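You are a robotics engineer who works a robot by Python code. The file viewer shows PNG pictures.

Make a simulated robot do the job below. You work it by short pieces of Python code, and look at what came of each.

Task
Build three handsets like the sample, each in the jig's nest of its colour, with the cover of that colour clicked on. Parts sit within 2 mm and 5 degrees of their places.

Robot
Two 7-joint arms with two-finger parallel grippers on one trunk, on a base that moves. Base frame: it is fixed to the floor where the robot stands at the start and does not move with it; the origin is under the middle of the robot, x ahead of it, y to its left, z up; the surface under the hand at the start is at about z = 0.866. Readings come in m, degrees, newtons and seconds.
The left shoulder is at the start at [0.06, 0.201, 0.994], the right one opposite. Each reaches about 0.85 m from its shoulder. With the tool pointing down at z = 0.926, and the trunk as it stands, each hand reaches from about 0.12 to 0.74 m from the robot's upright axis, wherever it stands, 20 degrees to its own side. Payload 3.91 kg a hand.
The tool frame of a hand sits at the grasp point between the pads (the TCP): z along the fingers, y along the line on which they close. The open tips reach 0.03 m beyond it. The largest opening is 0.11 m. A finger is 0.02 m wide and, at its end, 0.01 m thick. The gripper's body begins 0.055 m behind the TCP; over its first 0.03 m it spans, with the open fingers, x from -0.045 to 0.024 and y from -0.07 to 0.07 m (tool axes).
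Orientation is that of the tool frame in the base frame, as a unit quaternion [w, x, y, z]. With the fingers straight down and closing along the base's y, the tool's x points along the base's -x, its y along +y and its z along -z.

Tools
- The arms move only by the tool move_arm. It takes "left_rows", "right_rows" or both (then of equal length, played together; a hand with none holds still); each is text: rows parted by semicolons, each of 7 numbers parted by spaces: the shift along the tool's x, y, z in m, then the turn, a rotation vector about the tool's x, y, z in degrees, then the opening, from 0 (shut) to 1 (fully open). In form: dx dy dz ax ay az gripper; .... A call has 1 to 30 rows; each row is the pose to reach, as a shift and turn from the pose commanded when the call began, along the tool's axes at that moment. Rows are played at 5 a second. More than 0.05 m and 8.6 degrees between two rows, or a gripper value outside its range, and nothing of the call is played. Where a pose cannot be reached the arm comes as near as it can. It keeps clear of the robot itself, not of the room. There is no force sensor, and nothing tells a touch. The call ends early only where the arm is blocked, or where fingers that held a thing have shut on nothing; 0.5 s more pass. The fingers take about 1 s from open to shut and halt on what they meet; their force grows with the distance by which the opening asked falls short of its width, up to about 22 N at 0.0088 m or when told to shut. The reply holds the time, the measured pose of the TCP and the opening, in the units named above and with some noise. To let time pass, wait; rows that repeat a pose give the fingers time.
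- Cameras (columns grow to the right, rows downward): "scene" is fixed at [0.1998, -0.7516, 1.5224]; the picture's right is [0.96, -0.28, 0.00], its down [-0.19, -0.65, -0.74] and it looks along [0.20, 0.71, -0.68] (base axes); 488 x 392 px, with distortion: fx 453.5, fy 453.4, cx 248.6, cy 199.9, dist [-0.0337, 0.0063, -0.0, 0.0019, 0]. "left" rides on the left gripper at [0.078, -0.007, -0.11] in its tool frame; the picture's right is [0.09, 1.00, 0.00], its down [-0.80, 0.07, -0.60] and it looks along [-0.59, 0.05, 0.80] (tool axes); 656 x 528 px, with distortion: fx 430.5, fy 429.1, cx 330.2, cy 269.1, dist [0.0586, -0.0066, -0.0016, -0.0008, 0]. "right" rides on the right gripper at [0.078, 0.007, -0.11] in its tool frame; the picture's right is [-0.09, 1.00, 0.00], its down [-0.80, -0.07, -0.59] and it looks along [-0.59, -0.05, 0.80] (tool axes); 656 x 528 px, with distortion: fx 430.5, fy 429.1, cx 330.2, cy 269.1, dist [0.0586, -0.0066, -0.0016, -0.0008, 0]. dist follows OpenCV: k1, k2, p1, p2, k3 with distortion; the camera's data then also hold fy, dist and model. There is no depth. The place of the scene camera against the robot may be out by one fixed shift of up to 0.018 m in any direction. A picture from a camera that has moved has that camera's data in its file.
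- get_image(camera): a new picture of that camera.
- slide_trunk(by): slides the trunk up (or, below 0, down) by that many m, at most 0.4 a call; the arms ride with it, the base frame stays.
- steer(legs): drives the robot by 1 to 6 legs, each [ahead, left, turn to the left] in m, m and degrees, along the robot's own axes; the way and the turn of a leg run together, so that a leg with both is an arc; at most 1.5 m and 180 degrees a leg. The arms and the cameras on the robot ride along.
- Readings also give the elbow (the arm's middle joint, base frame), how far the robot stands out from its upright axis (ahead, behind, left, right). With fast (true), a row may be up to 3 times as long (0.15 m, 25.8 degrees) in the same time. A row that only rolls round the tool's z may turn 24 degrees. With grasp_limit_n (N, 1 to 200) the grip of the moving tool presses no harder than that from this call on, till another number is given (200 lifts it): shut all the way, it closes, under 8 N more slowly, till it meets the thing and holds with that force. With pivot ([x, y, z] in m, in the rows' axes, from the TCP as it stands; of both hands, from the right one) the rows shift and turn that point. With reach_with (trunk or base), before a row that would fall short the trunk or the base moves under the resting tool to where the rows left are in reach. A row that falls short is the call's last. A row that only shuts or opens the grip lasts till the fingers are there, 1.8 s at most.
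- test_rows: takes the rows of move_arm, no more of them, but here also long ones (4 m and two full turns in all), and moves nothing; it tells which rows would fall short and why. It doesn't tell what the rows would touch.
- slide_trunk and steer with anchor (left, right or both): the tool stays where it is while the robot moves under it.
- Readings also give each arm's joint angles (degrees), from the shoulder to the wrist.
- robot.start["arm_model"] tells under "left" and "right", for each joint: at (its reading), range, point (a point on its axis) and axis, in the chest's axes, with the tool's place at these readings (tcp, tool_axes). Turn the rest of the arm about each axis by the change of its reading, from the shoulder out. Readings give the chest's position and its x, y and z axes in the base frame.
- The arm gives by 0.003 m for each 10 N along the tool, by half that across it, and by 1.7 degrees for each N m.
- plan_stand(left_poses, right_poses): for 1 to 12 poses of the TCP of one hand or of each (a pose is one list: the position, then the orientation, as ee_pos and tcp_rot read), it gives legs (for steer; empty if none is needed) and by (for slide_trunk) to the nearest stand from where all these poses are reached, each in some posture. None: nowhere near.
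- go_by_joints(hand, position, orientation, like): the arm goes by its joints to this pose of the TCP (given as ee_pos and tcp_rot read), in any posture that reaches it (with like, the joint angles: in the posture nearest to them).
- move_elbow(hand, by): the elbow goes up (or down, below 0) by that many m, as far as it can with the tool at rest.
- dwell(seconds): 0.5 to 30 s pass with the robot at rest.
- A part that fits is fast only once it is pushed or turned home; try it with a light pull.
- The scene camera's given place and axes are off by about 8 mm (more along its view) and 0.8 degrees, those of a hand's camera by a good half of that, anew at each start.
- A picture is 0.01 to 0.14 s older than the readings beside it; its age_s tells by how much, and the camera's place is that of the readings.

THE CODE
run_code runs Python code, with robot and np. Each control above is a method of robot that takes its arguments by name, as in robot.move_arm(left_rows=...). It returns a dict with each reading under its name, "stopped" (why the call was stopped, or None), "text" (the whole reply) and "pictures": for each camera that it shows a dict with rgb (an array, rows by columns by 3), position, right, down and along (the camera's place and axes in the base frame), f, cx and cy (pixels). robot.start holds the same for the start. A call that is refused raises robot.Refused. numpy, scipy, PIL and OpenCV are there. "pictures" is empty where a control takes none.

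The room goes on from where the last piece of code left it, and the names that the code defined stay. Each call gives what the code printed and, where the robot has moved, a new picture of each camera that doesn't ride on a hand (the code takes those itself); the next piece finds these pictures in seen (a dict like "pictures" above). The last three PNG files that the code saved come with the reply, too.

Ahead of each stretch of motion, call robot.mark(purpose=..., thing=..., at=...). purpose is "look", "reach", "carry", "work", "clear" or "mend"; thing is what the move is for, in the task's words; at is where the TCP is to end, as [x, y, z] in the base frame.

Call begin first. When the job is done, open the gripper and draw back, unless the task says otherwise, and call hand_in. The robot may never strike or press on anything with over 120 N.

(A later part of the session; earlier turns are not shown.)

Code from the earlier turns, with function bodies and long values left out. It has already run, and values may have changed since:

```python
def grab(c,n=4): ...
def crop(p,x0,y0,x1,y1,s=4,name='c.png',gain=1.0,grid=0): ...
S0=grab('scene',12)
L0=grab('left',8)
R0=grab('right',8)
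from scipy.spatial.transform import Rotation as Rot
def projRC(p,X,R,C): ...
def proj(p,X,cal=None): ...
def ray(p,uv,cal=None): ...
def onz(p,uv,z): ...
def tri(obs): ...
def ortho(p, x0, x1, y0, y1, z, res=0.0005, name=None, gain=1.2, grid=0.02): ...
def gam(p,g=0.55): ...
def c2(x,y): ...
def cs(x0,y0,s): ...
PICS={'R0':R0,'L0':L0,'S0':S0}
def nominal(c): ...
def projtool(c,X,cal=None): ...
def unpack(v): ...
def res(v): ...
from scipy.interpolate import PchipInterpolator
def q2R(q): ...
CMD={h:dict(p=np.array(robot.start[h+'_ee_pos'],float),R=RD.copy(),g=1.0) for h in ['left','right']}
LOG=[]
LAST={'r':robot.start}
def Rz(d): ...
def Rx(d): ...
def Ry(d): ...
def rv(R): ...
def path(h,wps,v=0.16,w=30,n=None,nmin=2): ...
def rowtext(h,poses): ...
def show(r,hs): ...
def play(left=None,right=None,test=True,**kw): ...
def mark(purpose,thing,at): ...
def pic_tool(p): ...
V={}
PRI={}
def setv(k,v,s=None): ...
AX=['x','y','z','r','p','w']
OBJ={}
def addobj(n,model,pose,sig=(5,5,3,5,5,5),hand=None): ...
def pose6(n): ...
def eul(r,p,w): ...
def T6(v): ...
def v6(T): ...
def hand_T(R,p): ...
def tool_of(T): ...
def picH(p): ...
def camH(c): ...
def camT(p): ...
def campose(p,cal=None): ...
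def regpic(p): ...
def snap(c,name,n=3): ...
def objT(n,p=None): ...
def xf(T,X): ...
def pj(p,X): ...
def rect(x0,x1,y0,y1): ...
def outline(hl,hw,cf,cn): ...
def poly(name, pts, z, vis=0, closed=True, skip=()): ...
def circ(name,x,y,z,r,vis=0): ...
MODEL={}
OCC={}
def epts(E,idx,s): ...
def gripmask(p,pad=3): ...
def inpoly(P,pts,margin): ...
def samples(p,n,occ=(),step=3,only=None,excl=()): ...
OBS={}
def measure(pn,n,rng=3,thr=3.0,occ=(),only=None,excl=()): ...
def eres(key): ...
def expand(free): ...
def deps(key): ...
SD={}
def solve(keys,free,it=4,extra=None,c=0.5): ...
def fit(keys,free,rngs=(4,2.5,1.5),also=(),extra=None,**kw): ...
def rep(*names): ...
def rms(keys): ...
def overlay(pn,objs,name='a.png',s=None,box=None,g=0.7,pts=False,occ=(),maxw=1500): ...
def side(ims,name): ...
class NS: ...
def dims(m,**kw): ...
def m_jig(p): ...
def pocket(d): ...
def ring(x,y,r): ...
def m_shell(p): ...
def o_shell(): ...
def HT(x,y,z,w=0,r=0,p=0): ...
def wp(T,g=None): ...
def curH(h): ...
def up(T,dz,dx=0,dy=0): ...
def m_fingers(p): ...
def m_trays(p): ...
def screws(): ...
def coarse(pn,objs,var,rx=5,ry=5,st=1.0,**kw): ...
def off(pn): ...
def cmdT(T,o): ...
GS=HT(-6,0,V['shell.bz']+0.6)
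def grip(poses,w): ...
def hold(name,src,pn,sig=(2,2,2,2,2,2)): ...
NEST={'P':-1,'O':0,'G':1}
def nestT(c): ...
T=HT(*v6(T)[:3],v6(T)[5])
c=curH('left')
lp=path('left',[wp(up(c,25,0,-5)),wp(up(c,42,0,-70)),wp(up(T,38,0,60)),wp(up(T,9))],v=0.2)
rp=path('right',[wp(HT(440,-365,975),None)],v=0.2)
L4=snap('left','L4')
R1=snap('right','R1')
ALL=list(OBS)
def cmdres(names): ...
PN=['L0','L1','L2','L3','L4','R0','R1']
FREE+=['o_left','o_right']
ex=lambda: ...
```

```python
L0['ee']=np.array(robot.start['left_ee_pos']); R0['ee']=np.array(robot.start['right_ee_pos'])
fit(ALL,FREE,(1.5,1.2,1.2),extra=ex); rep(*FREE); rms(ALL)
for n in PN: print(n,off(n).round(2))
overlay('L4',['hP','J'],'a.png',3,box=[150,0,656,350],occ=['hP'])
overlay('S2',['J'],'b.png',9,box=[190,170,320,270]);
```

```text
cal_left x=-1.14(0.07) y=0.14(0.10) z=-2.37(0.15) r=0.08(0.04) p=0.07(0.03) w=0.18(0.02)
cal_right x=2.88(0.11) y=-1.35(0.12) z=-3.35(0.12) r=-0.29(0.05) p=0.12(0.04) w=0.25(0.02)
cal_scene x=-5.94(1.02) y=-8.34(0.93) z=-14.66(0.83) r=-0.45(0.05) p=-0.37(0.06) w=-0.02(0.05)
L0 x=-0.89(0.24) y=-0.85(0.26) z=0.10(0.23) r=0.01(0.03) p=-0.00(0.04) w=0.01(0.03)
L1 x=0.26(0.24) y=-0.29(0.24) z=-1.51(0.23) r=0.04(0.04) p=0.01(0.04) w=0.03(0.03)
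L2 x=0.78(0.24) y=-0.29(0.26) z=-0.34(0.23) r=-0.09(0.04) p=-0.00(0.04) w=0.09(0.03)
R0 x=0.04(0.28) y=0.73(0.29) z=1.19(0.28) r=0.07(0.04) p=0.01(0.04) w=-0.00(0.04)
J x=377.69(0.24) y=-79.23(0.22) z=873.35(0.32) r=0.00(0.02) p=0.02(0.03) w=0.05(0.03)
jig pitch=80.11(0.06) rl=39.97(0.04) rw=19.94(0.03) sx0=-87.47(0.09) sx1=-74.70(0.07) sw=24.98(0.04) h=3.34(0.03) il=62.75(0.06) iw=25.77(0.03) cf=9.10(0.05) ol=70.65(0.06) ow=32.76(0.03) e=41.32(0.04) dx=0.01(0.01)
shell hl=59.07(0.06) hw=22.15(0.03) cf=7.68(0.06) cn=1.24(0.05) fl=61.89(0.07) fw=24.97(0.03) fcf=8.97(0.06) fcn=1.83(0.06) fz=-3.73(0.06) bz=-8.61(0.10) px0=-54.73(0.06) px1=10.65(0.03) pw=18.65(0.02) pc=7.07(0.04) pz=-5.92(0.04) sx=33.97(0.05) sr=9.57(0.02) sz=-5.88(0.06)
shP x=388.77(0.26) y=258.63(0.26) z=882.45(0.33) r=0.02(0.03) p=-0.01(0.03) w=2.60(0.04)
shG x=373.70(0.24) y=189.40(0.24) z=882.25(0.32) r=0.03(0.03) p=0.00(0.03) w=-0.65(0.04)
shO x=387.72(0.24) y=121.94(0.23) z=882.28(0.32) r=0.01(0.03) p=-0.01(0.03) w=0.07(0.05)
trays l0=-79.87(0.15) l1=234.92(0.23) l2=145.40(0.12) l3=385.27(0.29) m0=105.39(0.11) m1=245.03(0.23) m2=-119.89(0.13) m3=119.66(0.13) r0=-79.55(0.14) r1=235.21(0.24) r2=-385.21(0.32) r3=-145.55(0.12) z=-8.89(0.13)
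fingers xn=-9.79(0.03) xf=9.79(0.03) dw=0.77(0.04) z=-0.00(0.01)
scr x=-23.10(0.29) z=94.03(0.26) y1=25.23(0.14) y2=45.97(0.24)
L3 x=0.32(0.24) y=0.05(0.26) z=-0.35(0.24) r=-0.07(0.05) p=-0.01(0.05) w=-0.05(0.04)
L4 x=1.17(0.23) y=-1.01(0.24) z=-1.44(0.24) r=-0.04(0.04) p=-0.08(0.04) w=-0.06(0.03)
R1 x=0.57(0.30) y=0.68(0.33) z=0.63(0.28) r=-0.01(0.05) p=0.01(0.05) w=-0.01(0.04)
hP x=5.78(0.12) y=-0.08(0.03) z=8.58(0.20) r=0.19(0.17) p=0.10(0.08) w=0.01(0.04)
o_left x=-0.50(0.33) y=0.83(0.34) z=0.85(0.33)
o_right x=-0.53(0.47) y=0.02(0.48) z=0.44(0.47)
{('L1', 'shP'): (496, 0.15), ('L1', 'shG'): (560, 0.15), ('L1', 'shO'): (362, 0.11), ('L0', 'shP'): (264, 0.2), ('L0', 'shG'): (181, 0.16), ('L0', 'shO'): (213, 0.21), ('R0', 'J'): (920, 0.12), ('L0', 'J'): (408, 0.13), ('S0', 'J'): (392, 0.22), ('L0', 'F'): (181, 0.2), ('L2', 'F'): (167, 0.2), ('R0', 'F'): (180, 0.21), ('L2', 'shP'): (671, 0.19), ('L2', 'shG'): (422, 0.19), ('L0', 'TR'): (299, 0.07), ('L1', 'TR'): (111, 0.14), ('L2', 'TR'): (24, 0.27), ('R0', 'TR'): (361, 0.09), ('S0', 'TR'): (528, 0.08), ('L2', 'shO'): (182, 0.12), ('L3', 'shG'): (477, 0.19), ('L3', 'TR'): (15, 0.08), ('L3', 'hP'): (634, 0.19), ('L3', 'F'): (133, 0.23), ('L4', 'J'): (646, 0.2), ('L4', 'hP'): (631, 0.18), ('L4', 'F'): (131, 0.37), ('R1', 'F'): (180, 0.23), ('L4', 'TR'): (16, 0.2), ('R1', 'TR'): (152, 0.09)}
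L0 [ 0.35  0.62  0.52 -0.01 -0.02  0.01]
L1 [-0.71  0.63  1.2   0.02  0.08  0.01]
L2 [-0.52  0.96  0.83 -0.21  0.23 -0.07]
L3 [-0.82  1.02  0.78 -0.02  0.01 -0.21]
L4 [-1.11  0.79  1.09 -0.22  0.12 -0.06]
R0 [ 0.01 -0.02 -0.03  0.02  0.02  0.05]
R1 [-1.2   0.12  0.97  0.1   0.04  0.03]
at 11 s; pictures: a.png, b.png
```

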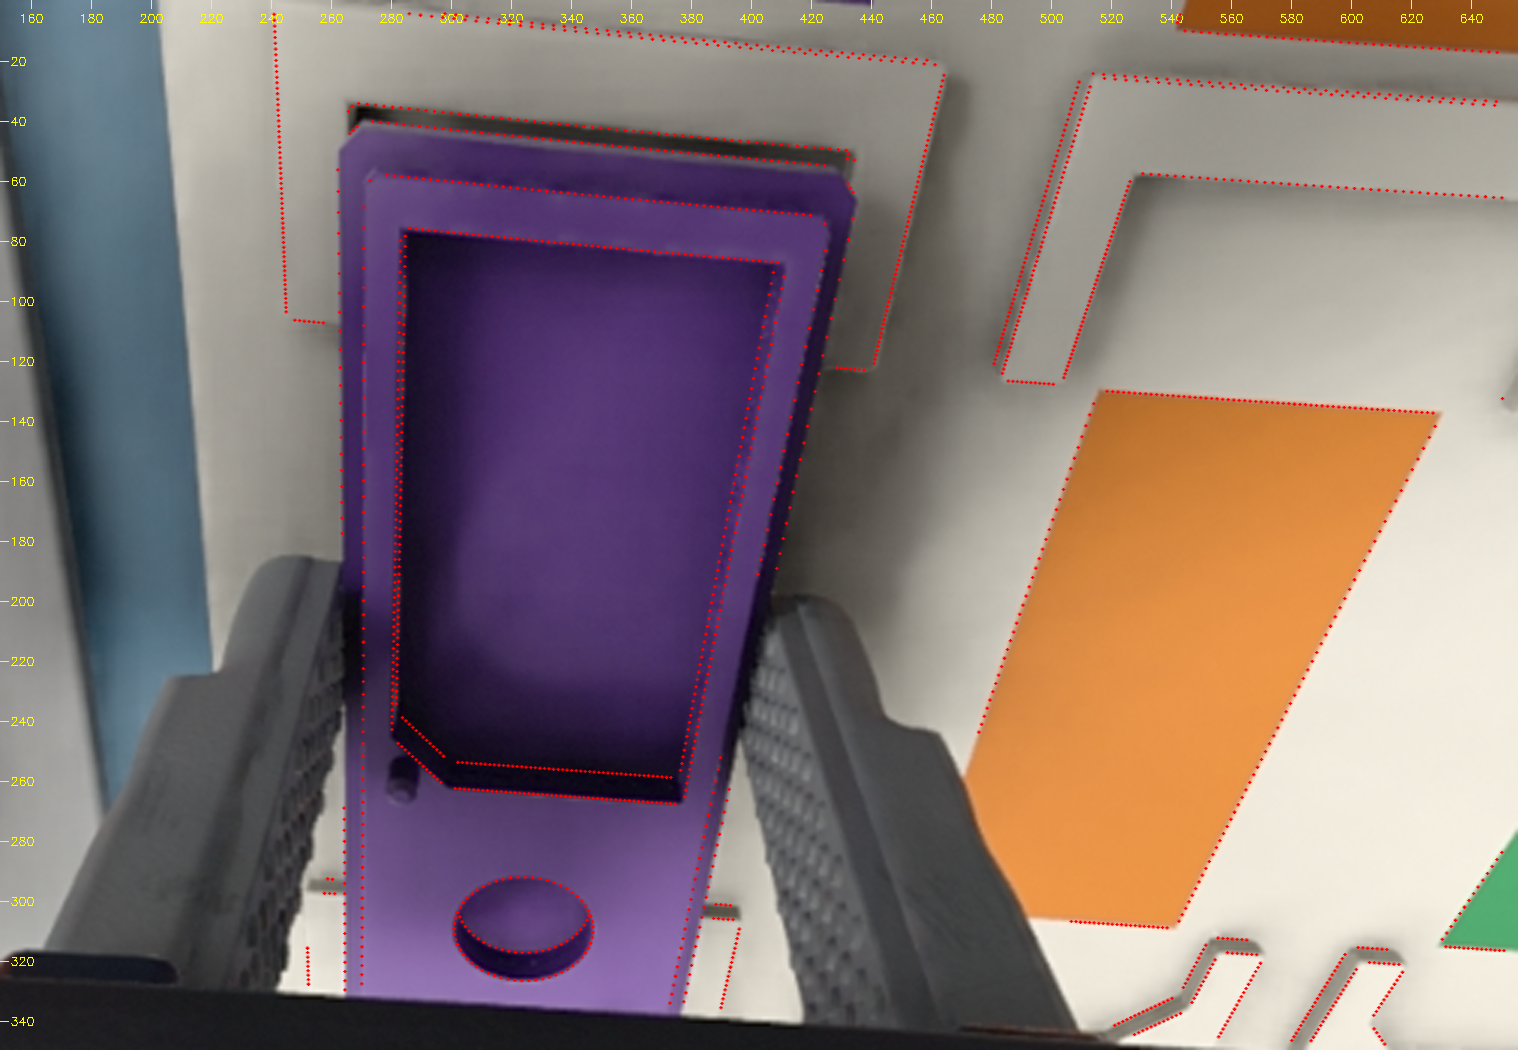

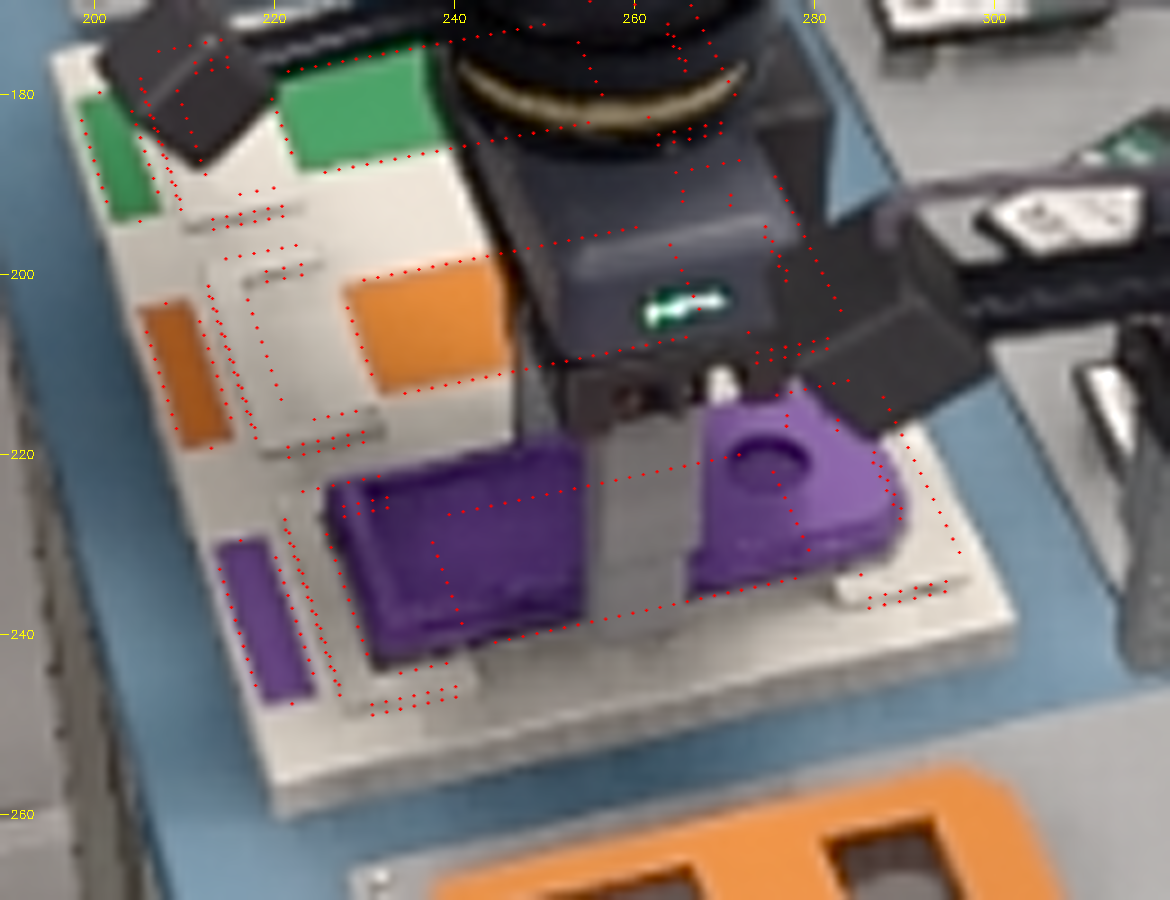

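```python
inv=np.linalg.inv
def rel(A,B): return v6(inv(A)@B).round(2)
e=rel(nestT('P'),objT('hP',L4)); print(e)
c=curH('left'); T=up(c,-e[2]-1.0,-e[0],-e[1])
mark('carry','purple shell',tool_of(T)[0])
play(left=grip(path('left',[wp(T)],v=0.025),58))
def locate(pn,objs,occ=(),rx=4,sig=2.0,**kw):
    """camera pose from things that stand still"""
    p=PICS[pn]; h=p['cam']; o=np.array([V['o_%s.%s'%(h,a)] for a in 'xyz']); picH(p)
    guess=p['cmd']['p']*1000+o-(p['H0'][:3,3]+30*p['H0'][:3,2])
    for a,g in zip('xyz',guess): V[pn+'.'+a]=g; PRI[pn+'.'+a]=(g,sig)
    if rx: coarse(pn,objs,pn,rx=rx,ry=rx,occ=occ,**kw)
    fit([(pn,n) for n in objs],[pn],(4,2.5,1.5,1.2),occ=occ,**kw)
    for a in 'xyz': PRI[pn+'.'+a]=(0,.8)
    print(pn,'off',off(pn).round(2),'H',v6(picH(p)).round(2),'sd',np.round([SD[pn+'.'+a] for a in AX],2)); rms([(pn,n) for n in objs])
L5=snap('left','L5')
addobj('sP','shell',v6(nestT('P')),(2,2,2,1,1,1))
locate('L5',['J'],occ=['sP'],rx=0)
fit([('L5','sP')],['sP'],(3,2,1.2)); print(rel(nestT('P'),objT('sP')))
overlay('L5',['sP','J'],'a.png',3,box=[150,0,656,350],occ=['sP']);
```

```text
[-0.28 -0.67  8.99 -0.04  0.2  -0.09]
left t 12.9 cmd [ 0.3731 -0.1601  0.9013] err mm [-1.1  2.4  3.4] rot [ 0.    0.   -0.12] w 0.0567 stopped None
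L5 off [-0.75  1.45  2.52  0.03 -0.13 -0.05] H [ 372.33 -158.63  873.81    0.03   -0.13   -0.05] sd [0.02 0.02 0.04 0.02 0.03 0.01]
{('L5', 'J'): (583, 0.21)}
[ 0.14  0.34  0.15  0.46 -0.03 -0.16]
at 13 s; pictures: scene, a.png
```

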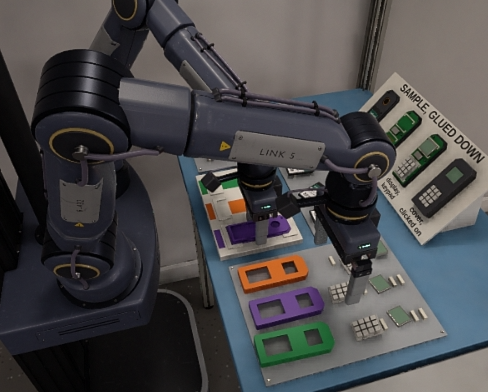

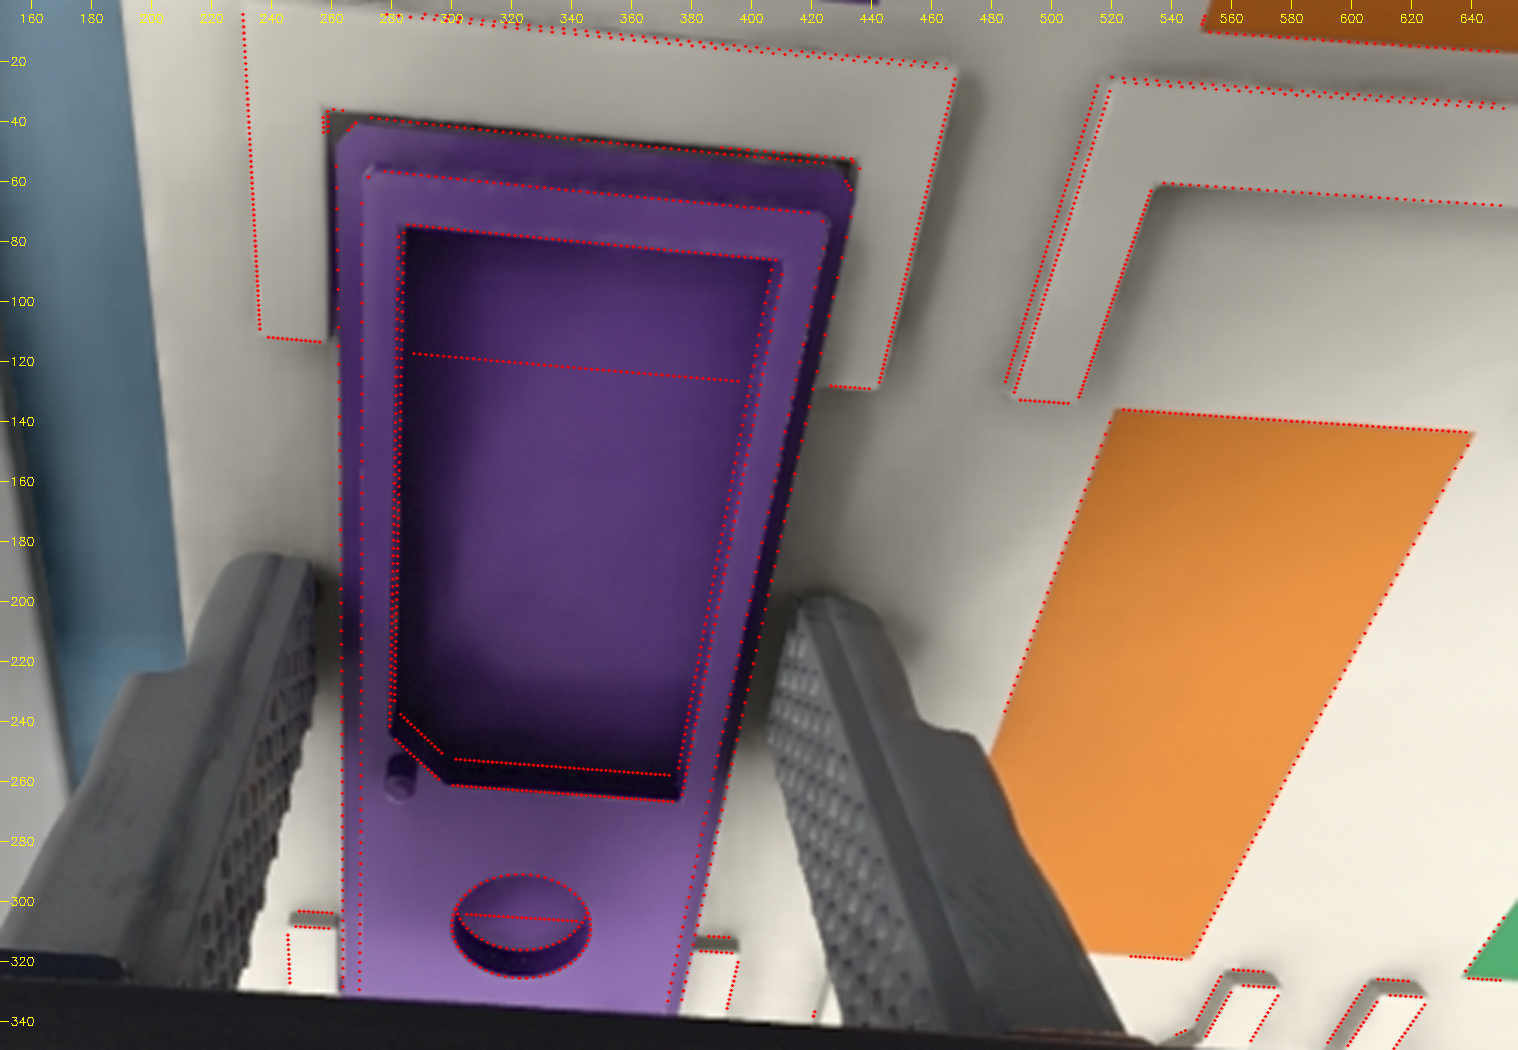

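```python
from scipy.interpolate import CubicHermiteSpline
def path(h,wps,v=0.2,w=32):
    """wps: (pos,R,width m[,speed]); monotone cubic through the waypoints, at rest at both ends"""
    c=CMD[h]; Ps=[c['p']];Rs=[c['R']];Gs=[c['g']];d=[]
    for i,x in enumerate(wps):
        p,R,g=x[:3]; vv=x[3] if len(x)>3 and x[3] else v
        Ps.append(Ps[-1] if p is None else np.array(p,float)); Rs.append(Rs[-1] if R is None else R); Gs.append(Gs[-1] if g is None else min(1,g/0.11))
        d.append(max(np.linalg.norm(Ps[-1]-Ps[-2])/vv,np.linalg.norm(rv(Rs[-2].T@Rs[-1]))/w)+0.15)
    t=np.r_[0,np.cumsum(d)]; Y=np.c_[np.array(Ps),[rv(R@Rs[0].T) for R in Rs]]
    D=PchipInterpolator(t,Y).derivative()(t); D[0]=0; D[-1]=0; sp=CubicHermiteSpline(t,Y,D)
    for n in range(min(30,max(2,int(np.ceil(t[-1]/0.2)))),31):
        s=np.linspace(0,t[-1],n+1); y=sp(s); dy=np.diff(y,axis=0)
        if np.linalg.norm(dy[:,:3],axis=1).max()<0.049 and np.linalg.norm(dy[:,3:],axis=1).max()<8.4: break
    else: raise RuntimeError('too long')
    return [(y[i,:3],Rot.from_rotvec(y[i,3:],degrees=True).as_matrix()@Rs[0],np.interp(s[i],t,Gs)) for i in range(1,n+1)]
def wp(T,g=None,v=None):
    p,R=tool_of(T); return (p,R,None if g is None else g/1000,v)
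def hop(h,T,g=None,lift=16,drop=18,top=None,vend=0.04,vup=0.08):
    """up, over and down to the hand pose T"""
    c=curH(h); A=up(c,lift); B=up(T,drop); top=max(A[2,3],B[2,3])+10 if top is None else top
    M=np.eye(4); M[:3,3]=(A[:3,3]+B[:3,3])/2; M[2,3]=top; M[:3,:3]=Rot.from_rotvec(rv(B[:3,:3]@A[:3,:3].T)/2,degrees=True).as_matrix()@A[:3,:3]
    return path(h,[wp(A,None,vup),wp(M,g),wp(B,g),wp(T,g,vend)])
def oo(h): return np.array([V['o_%s.%s'%(h,a)] for a in 'xyz'])
GS=HT(-6,0,V['shell.bz']+1.3)
T=cmdT(objT('shO')@GS,[-0.8,0.9,0.9]); print(v6(T))
mark('reach','orange shell',tool_of(T)[0])
ps=hop('left',T,56.5,lift=18,drop=22); print(np.array([p[0] for p in ps]))
play(left=grip(ps,0))
L6=snap('left','L6'); locate('L6',['shG','J'],occ=['shO'])
hold('hO','shO','L6'); fit([('L6','hO')],['hO'],(3,2,1.2)); rep('hO')
overlay('L6',['hO','J','shG'],'a.png',2,box=[0,0,656,350],occ=['hO']);
```

```text
[382.51939 121.03145 874.06314   0.00732  -0.00854   0.06763]
[[ 0.37308 -0.16008  0.90968]
 [ 0.37308 -0.15988  0.91998]
 [ 0.37363 -0.14365  0.92568]
 [ 0.37479 -0.10893  0.93067]
 [ 0.37623 -0.06623  0.93432]
 [ 0.37758 -0.02607  0.93601]
 [ 0.37882  0.01093  0.93556]
 [ 0.38027  0.05406  0.93376]
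 [ 0.38158  0.09319  0.93102]
 [ 0.3824   0.11764  0.92773]
 [ 0.38251  0.12103  0.92349]
 [ 0.38251  0.12103  0.91563]
 [ 0.38251  0.12103  0.90769]
 [ 0.38251  0.12103  0.90406]]
left t 17.8 cmd [0.3825 0.121  0.9041] err mm [-0.6  2.   1.8] rot [-0.01  0.12 -0.07] w 0.0493 stopped None
L6 off [-1.1   1.69  1.52  0.11  0.08 -0.05] H [381.42 122.72 875.58   0.12   0.07   0.02] sd [0.02 0.02 0.02 0.02 0.03 0.01]
{('L6', 'shG'): (548, 0.2), ('L6', 'J'): (235, 0.24)}
hO x=6.10(0.03) y=-0.08(0.03) z=6.81(0.07) r=0.32(0.23) p=-0.03(0.08) w=0.10(0.03)
at 18 s; pictures: scene, a.png
```

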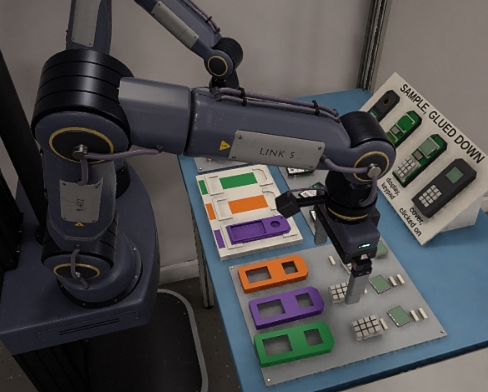

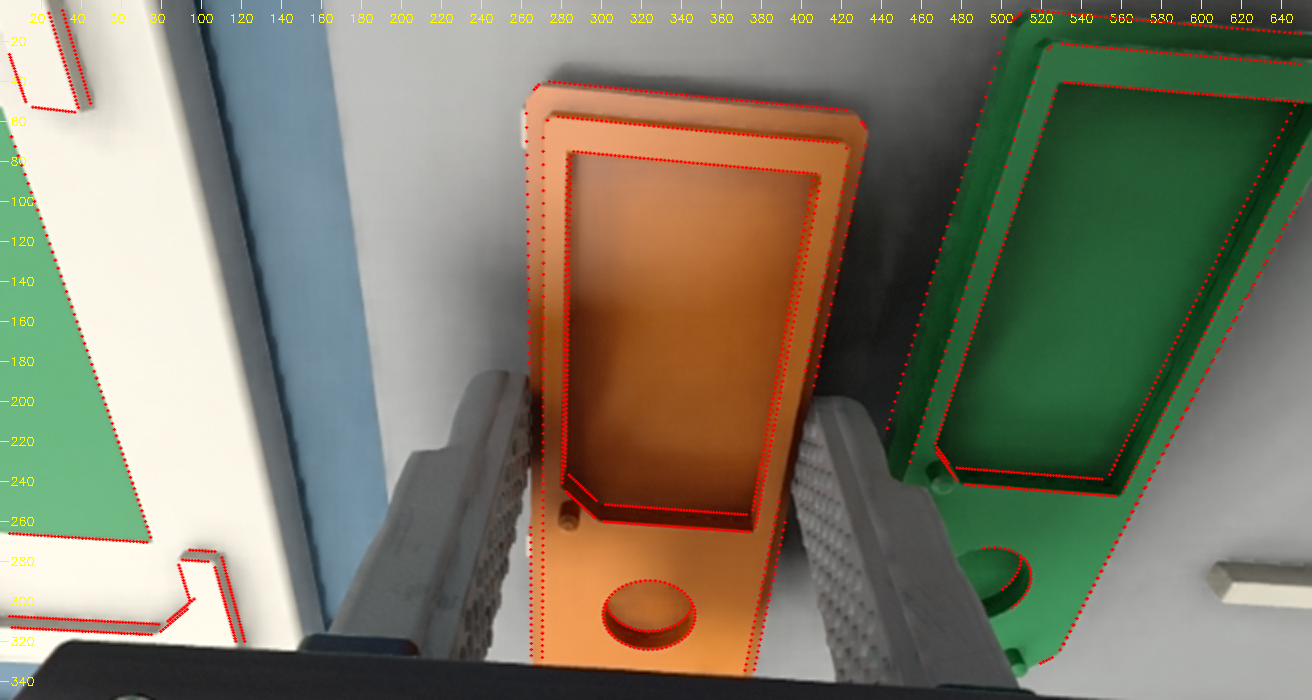

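```python
OFF={'left':off('L6')[:3],'right':off('R1')[:3]}
def setoff(pn):
    h=PICS[pn]['cam']; OFF[h]=off(pn)[:3]
    for a,x in zip('xyz',OFF[h]): V['o_%s.%s'%(h,a)]=x
setoff('L6')
def o_shell():
    d=NS('shell'); h=[pocket(d),ring(d.sx,0,d.sr)]; fl=outline(d.fl,d.fw,d.fcf,d.fcn)
    return [(outline(d.hl,d.hw,d.cf,d.cn),0,h),(fl,d.fz,h),(fl,-7.9,[])]
OCC['shell']=lambda: o_shell()[:2]+[(outline(61.5,24.6,9,2),-7.9,[])]
def flat(T): v=v6(T); return HT(*v[:3],v[5])
CNT={'left':6,'right':1,'scene':2}
def shot(h,n=3):
    CNT[h]+=1; nme=h[0].upper()+str(CNT[h]); snap(h,nme,n); return nme
T=cmdT(nestT('O')@inv(flat(T6(pose6('hO')))),OFF['left'])
mark('carry','orange shell',tool_of(T)[0])
play(left=hop('left',up(T,7),lift=16,drop=10))
n=shot('left'); locate(n,['J','sP'],occ=['hO','sP']); setoff(n)
fit([(n,'hO')],['hO'],(2,1.2)); rep('hO'); e=rel(nestT('O'),objT('hO',PICS[n])); print(e)
overlay(n,['hO','J','sP'],'a.png',2,box=[0,0,656,350],occ=['hO','sP']);
```

```text
left t 20.4 cmd [ 0.3727 -0.0808  0.9106] err mm [-1.   0.9  1. ] rot [-0.    0.09  0.05] w 0.0493 stopped None
L7 off [-1.11  0.23  0.01  0.1   0.11  0.03] H [371.58 -80.6  880.64   0.1    0.13  -0.02] sd [0.01 0.02 0.02 0.01 0.02 0.01]
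{('L7', 'J'): (714, 0.22), ('L7', 'sP'): (596, 0.18)}
hO x=6.15(0.03) y=-0.06(0.03) z=6.76(0.07) r=0.27(0.24) p=-0.02(0.09) w=0.09(0.03)
[ 0.05 -1.44  5.42  0.37  0.09  0.02]
at 20 s; pictures: scene, a.png
```

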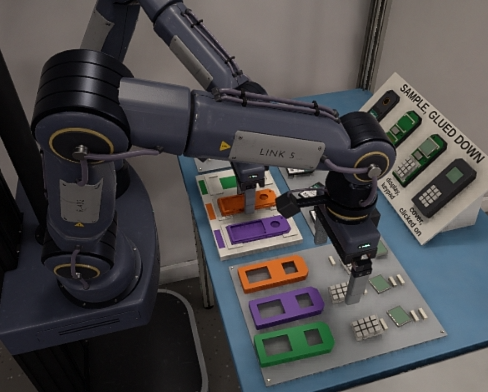

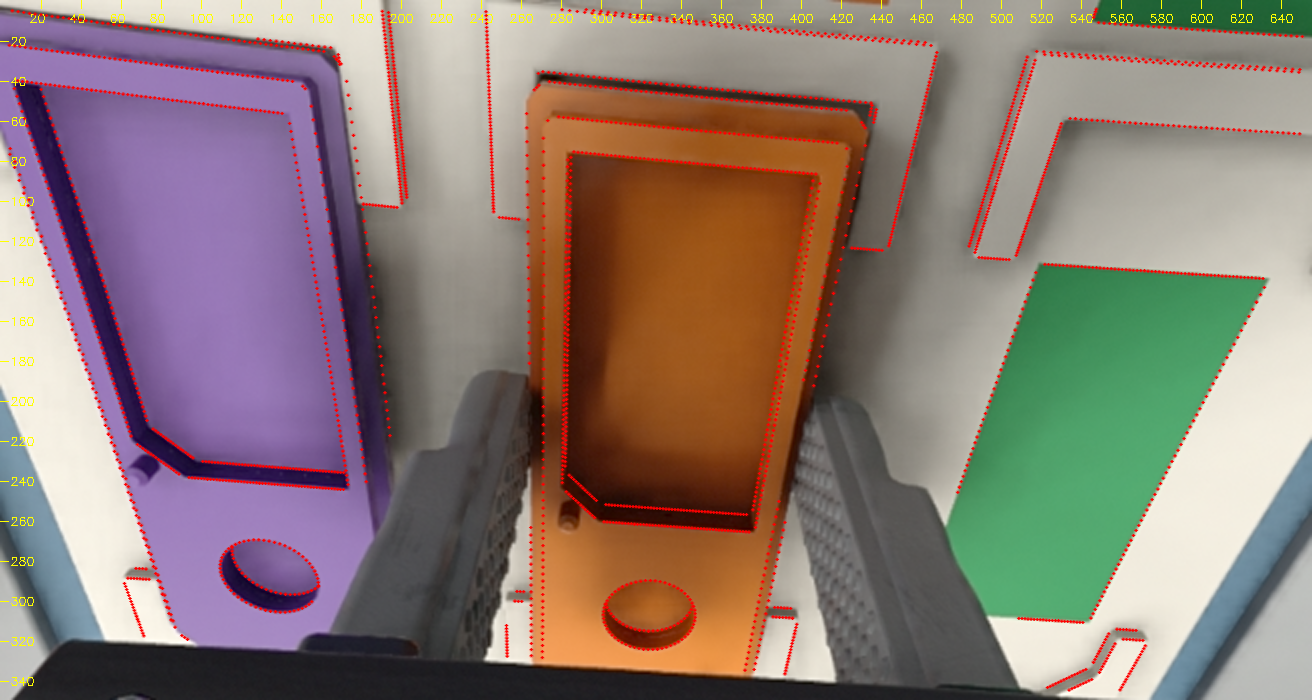

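```python
MEAN={'left':np.array([-0.9,1.0,0.85]),'right':np.array([-0.8,0.1,0.6])}
def lower(h,e,push=0.3,blend=0.5,first=1.0,v=0.02,rot=True):
    """e: error of the held part against its place; mend it in the first mm, then go down"""
    d=-np.array(e[:3],float)+blend*(OFF[h]-MEAN[h]); c=curH(h); T=up(c,d[2]-push,d[0],d[1])
    if rot is True and abs(e[5])>0.12: T[:3,:3]=Rz(-e[5])@T[:3,:3]
    A=T.copy(); A[2,3]=c[2,3]-first
    return path(h,[wp(A,None,0.008),wp(T,None,v)]),T
ps,T=lower('left',e)
mark('carry','orange shell',tool_of(T)[0])
play(left=grip(ps,58))
n=shot('left'); addobj('sO','shell',v6(nestT('O')),(2,2,2,1,1,1))
locate(n,['J','sP'],occ=['sO','sP'],rx=0)
fit([(n,'sO')],['sO'],(3,2,1.2)); print(rel(nestT('O'),objT('sO')))
overlay(n,['sO','J'],'a.png',2,box=[0,0,656,350],occ=['sO','sP']);
```

```text
left t 22.1 cmd [ 0.3725 -0.0798  0.9045] err mm [-0.8  1.1  0.3] rot [ 0.23 -0.02 -0.06] w 0.0574 stopped None
L8 off [-1.04  0.21  0.    0.1  -0.13  0.01] H [371.49 -79.57 874.49   0.1   -0.11  -0.04] sd [0.01 0.01 0.02 0.01 0.02 0.01]
{('L8', 'J'): (641, 0.22), ('L8', 'sP'): (536, 0.2)}
[ 0.1  -0.2   0.07  0.34 -0.08  0.02]
at 22 s; pictures: scene, a.png
```

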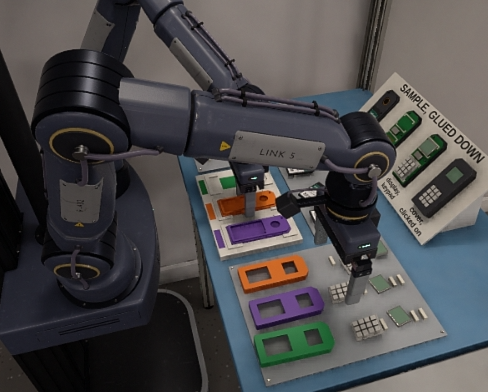

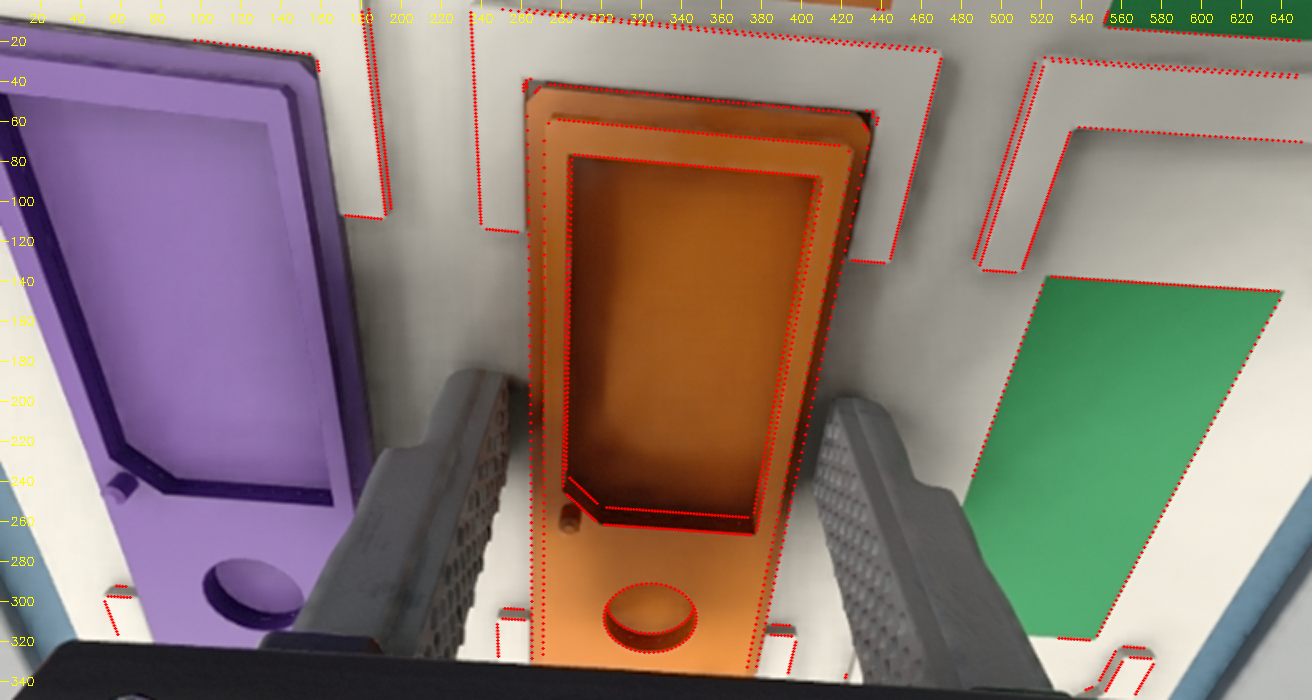

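```python
T=cmdT(objT('shG')@GS,[-0.9,1.3,1.1])
mark('reach','green shell',tool_of(T)[0])
play(left=grip(hop('left',T,59,lift=18,drop=20),0))
n=shot('left'); addobj('hG','shell',(6,0,7,0,0,0),(2,2,2,2,2,2),hand=True); fit([(n,'hG')],['hG'],(4,3,2,1.2)); rep('hG'); rms([(n,'hG')])
overlay(n,['hG'],'b.png',2,box=[0,0,656,350])
assert abs(LAST['r']['left_grip_width']-0.0493)<0.0008 and 5.5<V['hG.z']<8.6
T=cmdT(nestT('G')@inv(flat(T6(pose6('hG')))),OFF['left'])
mark('carry','green shell',tool_of(T)[0])
play(left=hop('left',up(T,6),lift=16,drop=10))
n=shot('left'); locate(n,['J','sO'],occ=['hG','sO']); setoff(n)
fit([(n,'hG')],['hG'],(2,1.2)); rep('hG'); e=rel(nestT('G'),objT('hG',PICS[n])); print(e)
overlay(n,['hG','J','sO'],'a.png',2,box=[0,0,656,350],occ=['hG','sO']);
for c,r in LOG: print(r['chest position'],r['robot x, y, heading'],r['chest axes'][2])
```

```text
left t 26.5 cmd [0.3686 0.1882 0.9038] err mm [0.6 0.1 0.7] rot [-0.14  0.11  0.08] w 0.0495 stopped None
hG x=6.42(0.03) y=-0.08(0.03) z=7.57(0.07) r=0.31(0.23) p=-0.03(0.09) w=-0.19(0.03)
{('L9', 'hG'): (644, 0.19)}
left t 28.9 cmd [0.3723 0.0007 0.9104] err mm [0.4 1.2 0.6] rot [-0.    0.21 -0.24] w 0.0496 stopped None
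L10 off [-0.77  0.93  0.71  0.14  0.05 -0.21] H [371.54   1.64 881.11   0.15   0.07   0.03] sd [0.02 0.02 0.05 0.03 0.03 0.01]
{('L10', 'J'): (359, 0.27), ('L10', 'sO'): (586, 0.21)}
hG x=6.47(0.03) y=-0.11(0.03) z=7.54(0.07) r=0.46(0.23) p=0.06(0.08) w=-0.18(0.03)
[ 0.39  0.62  6.68  0.6   0.11 -0.2 ]
[0.0004, -0.0008, 0.9948] [-0.0003, -0.0009, 0.3] [0.0008, 0.0, 1.0]
[0.0006, -0.0008, 0.9948] [-0.0003, -0.0009, 0.3] [0.001, 0.0, 1.0]
[0.0006, -0.0009, 0.9948] [-0.0003, -0.0009, 0.3] [0.001, -0.0001, 1.0]
[0.0004, -0.0016, 0.9938] [-0.0003, -0.0009, 0.3] [0.0016, -0.0012, 1.0]
[0.0002, -0.0015, 0.9938] [-0.0003, -0.0009, 0.3] [0.0014, -0.0011, 1.0]
[0.0019, -0.0002, 0.9945] [-0.0003, -0.0009, 0.3] [0.0016, -0.0005, 1.0]
[0.0027, 0.0, 0.9945] [-0.0003, -0.0009, 0.3] [0.0017, -0.0011, 1.0]
[0.0027, 0.0, 0.9945] [-0.0003, -0.0009, 0.3] [0.0017, -0.0011, 1.0]
[0.0005, -0.0002, 0.9944] [-0.0003, -0.0009, 0.3] [0.0014, -0.0004, 1.0]
[0.0007, -0.0007, 0.9944] [-0.0003, -0.0009, 0.3] [0.0017, -0.0009, 1.0]
at 29 s; pictures: scene, b.png, a.png
```

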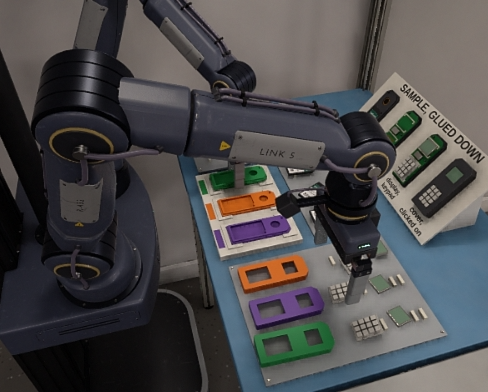

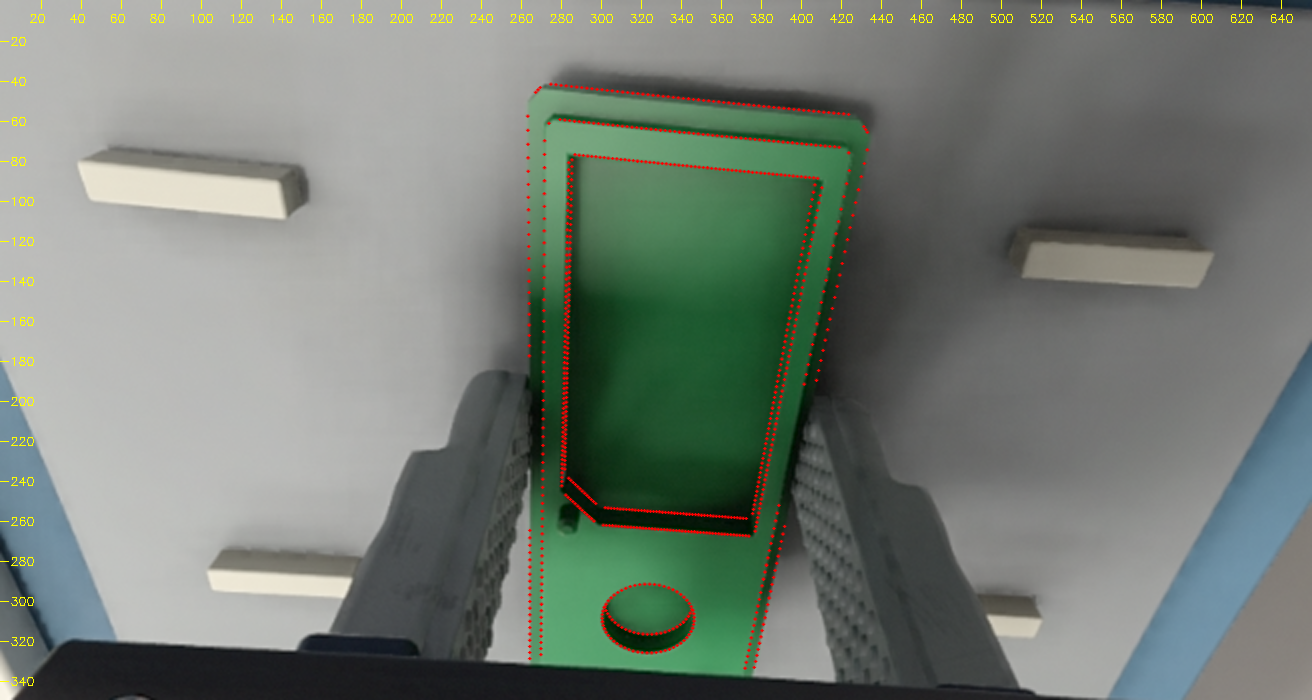

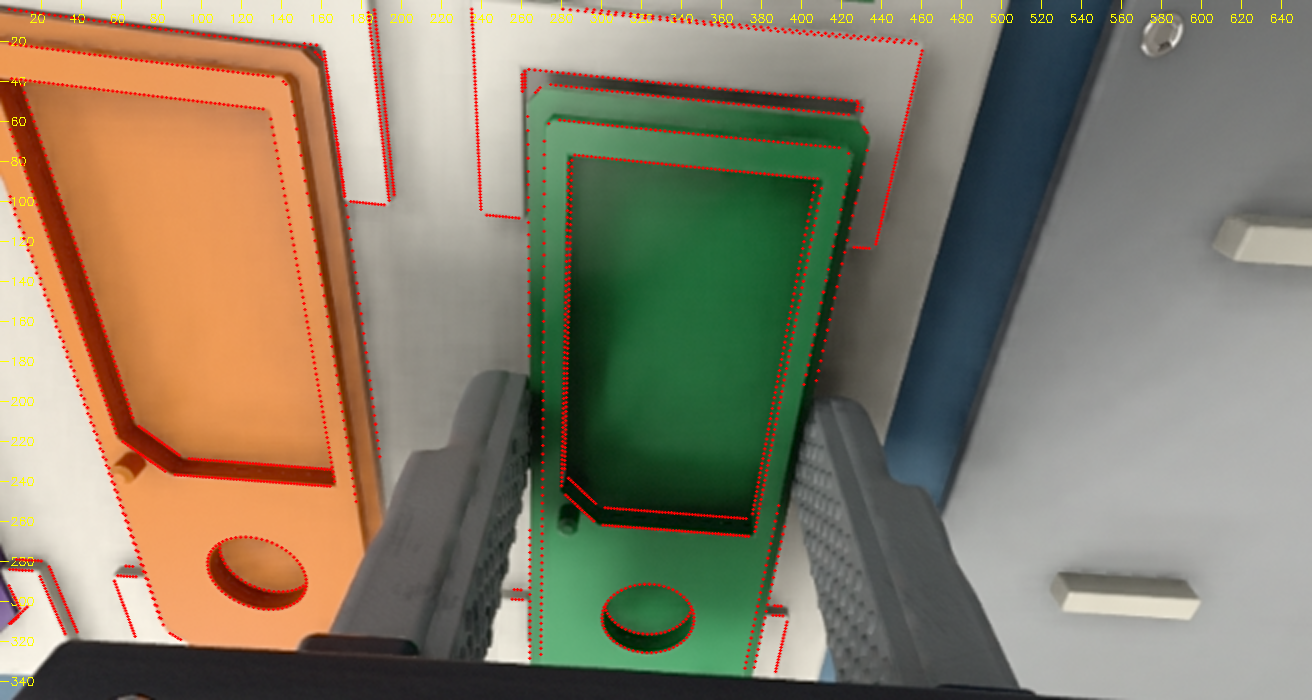

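```python
ps,T=lower('left',e,blend=0)
mark('carry','green shell',tool_of(T)[0])
play(left=grip(ps,58))
n=shot('left'); addobj('sG','shell',v6(nestT('G')),(2,2,2,1,1,1))
locate(n,['J','sO'],occ=['sO','sG','sP'],rx=0)
fit([(n,'sG')],['sG'],(3,2,1.2)); print(rel(nestT('G'),objT('sG')))
overlay(n,['sG','J'],'a.png',2,box=[0,0,656,350],occ=['sO','sG']);
side([ortho(p,0.47,0.63,-0.21,0.05,0.880,0.0004,None,1.2) for p in (L0,R0,S0)],'b.png')
```

```text
left t 30.4 cmd [0.3719 0.0001 0.9034] err mm [-1.2  0.6  1.3] rot [ 0.11  0.09 -0.09] w 0.0575 stopped None
L11 off [-1.14  0.67  0.57  0.15 -0.12  0.03] H [370.79   0.76 873.99   0.16  -0.1    0.47] sd [0.02 0.02 0.04 0.02 0.03 0.01]
{('L11', 'J'): (328, 0.24), ('L11', 'sO'): (525, 0.22)}
[-0.45 -0.14  0.2   0.39 -0.07  0.29]
at 30 s; pictures: scene, a.png, b.png
```

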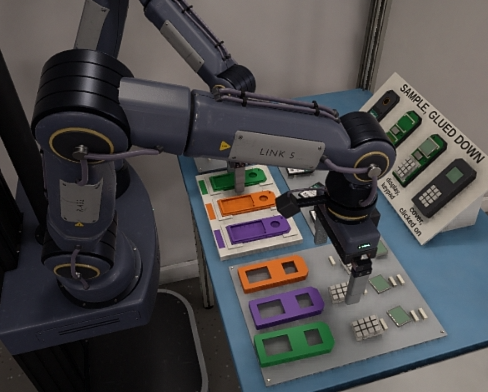

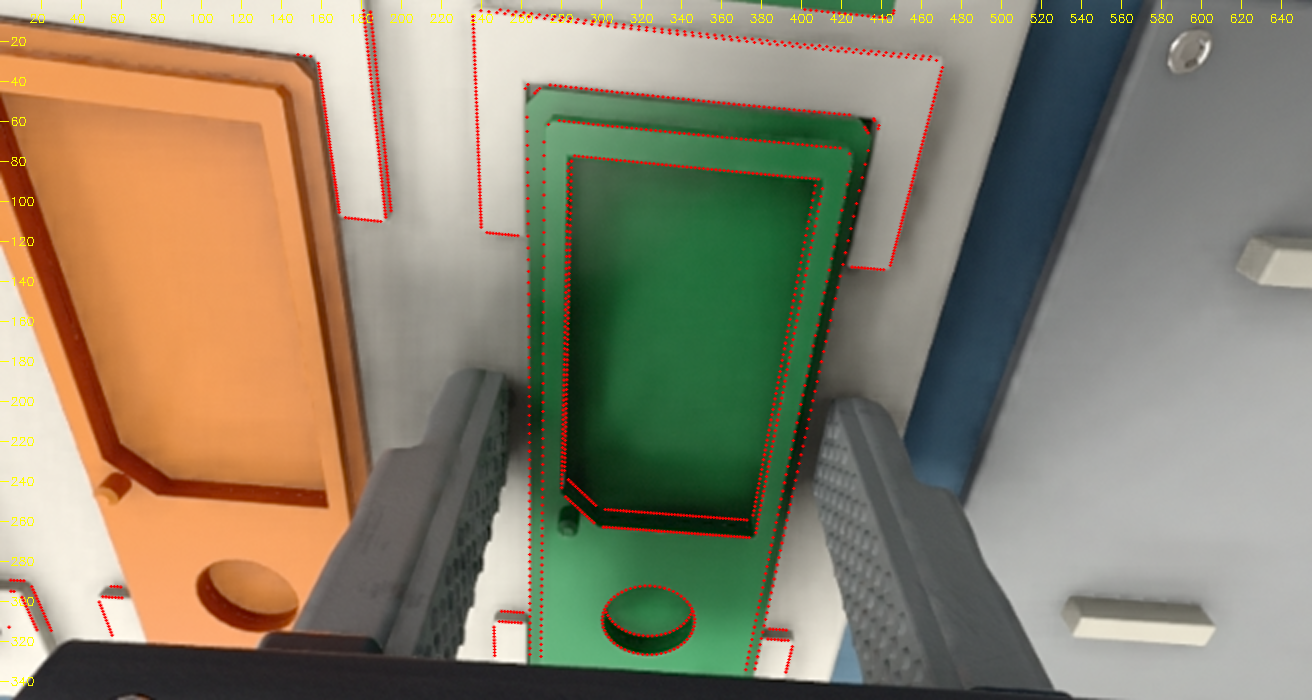

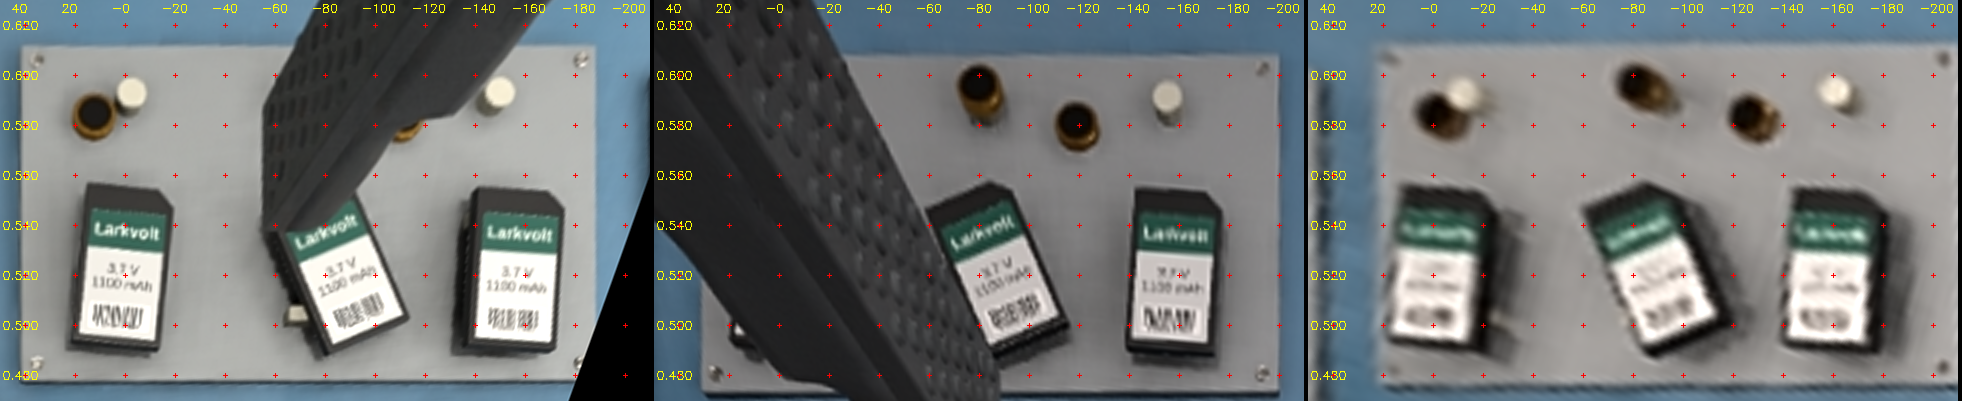

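```python
dims('bat',hl=(31.7,1),hw=(17.7,1),c=(7,1),t=(5.5,1),l0=(-30,1),l1=(8.5,1),l2=(23,1),lw=(15.3,1))
def batout(d): return [(-d.hl,-d.hw),(d.hl-d.c,-d.hw),(d.hl,-d.hw+d.c),(d.hl,d.hw),(-d.hl,d.hw)]
def m_bat(p):
    d=NS('bat'); return poly('t',batout(d),0,-1)+poly('b',batout(d),-d.t,1)+poly('l',rect(d.l0,d.l1,-d.lw,d.lw),0.1)+poly('g',rect(d.l1,d.l2,-d.lw,d.lw),0.1,skip=[3])
MODEL['bat']=m_bat; OCC['bat']=lambda:[(batout(NS('bat')),0,[]),(batout(NS('bat')),-V['bat.t'],[])]
sg=(5,5,3,.1,.1,5)
addobj('b1','bat',(524,1,879.5,0,0,-5),sg); addobj('b2','bat',(524,-85,879.5,0,0,25),sg); addobj('b3','bat',(523,-157.5,879.5,0,0,-3),sg)
K=[('L0','b1'),('L0','b2'),('L0','b3'),('R0','b2'),('R0','b3')]
fit(K,['b1','b2','b3','bat'],(3,2,1.2)); rep('b1','b2','b3','bat'); rms(K)
Tl=HT(510,254,915); Tr=cmdT(flat(objT('b3'))@HT(0,0,11),OFF['right'])
c=curH('left')
lp=path('left',[wp(up(c,20),None,0.08),wp(up(c,50,40,85)),wp(Tl,54)])
rp=path('right',[wp(up(Tr,35,-15,-40),50,0.13),wp(Tr,45,0.08)])
mark('reach','battery',tool_of(up(Tr,-14))[0])
play(left=lp,right=rp)
nl=shot('left'); nr=shot('right'); print(nl,nr)
overlay(nr,['b3','b2','TR','J','F'],'a.png',2,box=[0,0,656,360]); crop(PICS[nl],0,0,656,360,3,'b.png',1.2,20);
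```

```text
b1 x=524.50(0.34) y=0.50(0.15) z=879.34(0.75) r=0.00(0.10) p=0.00(0.10) w=-5.62(0.17)
b2 x=525.48(0.10) y=-86.06(0.07) z=878.87(0.14) r=-0.00(0.10) p=0.02(0.09) w=23.33(0.21)
b3 x=523.65(0.09) y=-157.51(0.05) z=878.90(0.10) r=0.03(0.09) p=0.01(0.09) w=-3.71(0.14)
bat hl=31.57(0.07) hw=17.66(0.06) c=6.95(0.18) t=5.46(0.21) l0=-29.00(0.08) l1=6.14(0.09) l2=21.54(0.10) lw=15.18(0.03)
{('L0', 'b1'): (115, 0.09), ('L0', 'b2'): (96, 0.1), ('L0', 'b3'): (133, 0.1), ('R0', 'b2'): (49, 0.06), ('R0', 'b3'): (76, 0.09)}
left t 34.2 cmd [0.51  0.254 0.945] err mm [1.3 0.7 0.1] rot [ 0.    0.11 -0.  ] w 0.0548 stopped None
right t 34.2 cmd [ 0.5249 -0.1576  0.9189] err mm [-1.9  2.1  0.2] rot [-0.   -0.11 -0.07] w 0.0462 stopped None
L12 R2
at 34 s; pictures: scene, a.png, b.png
```

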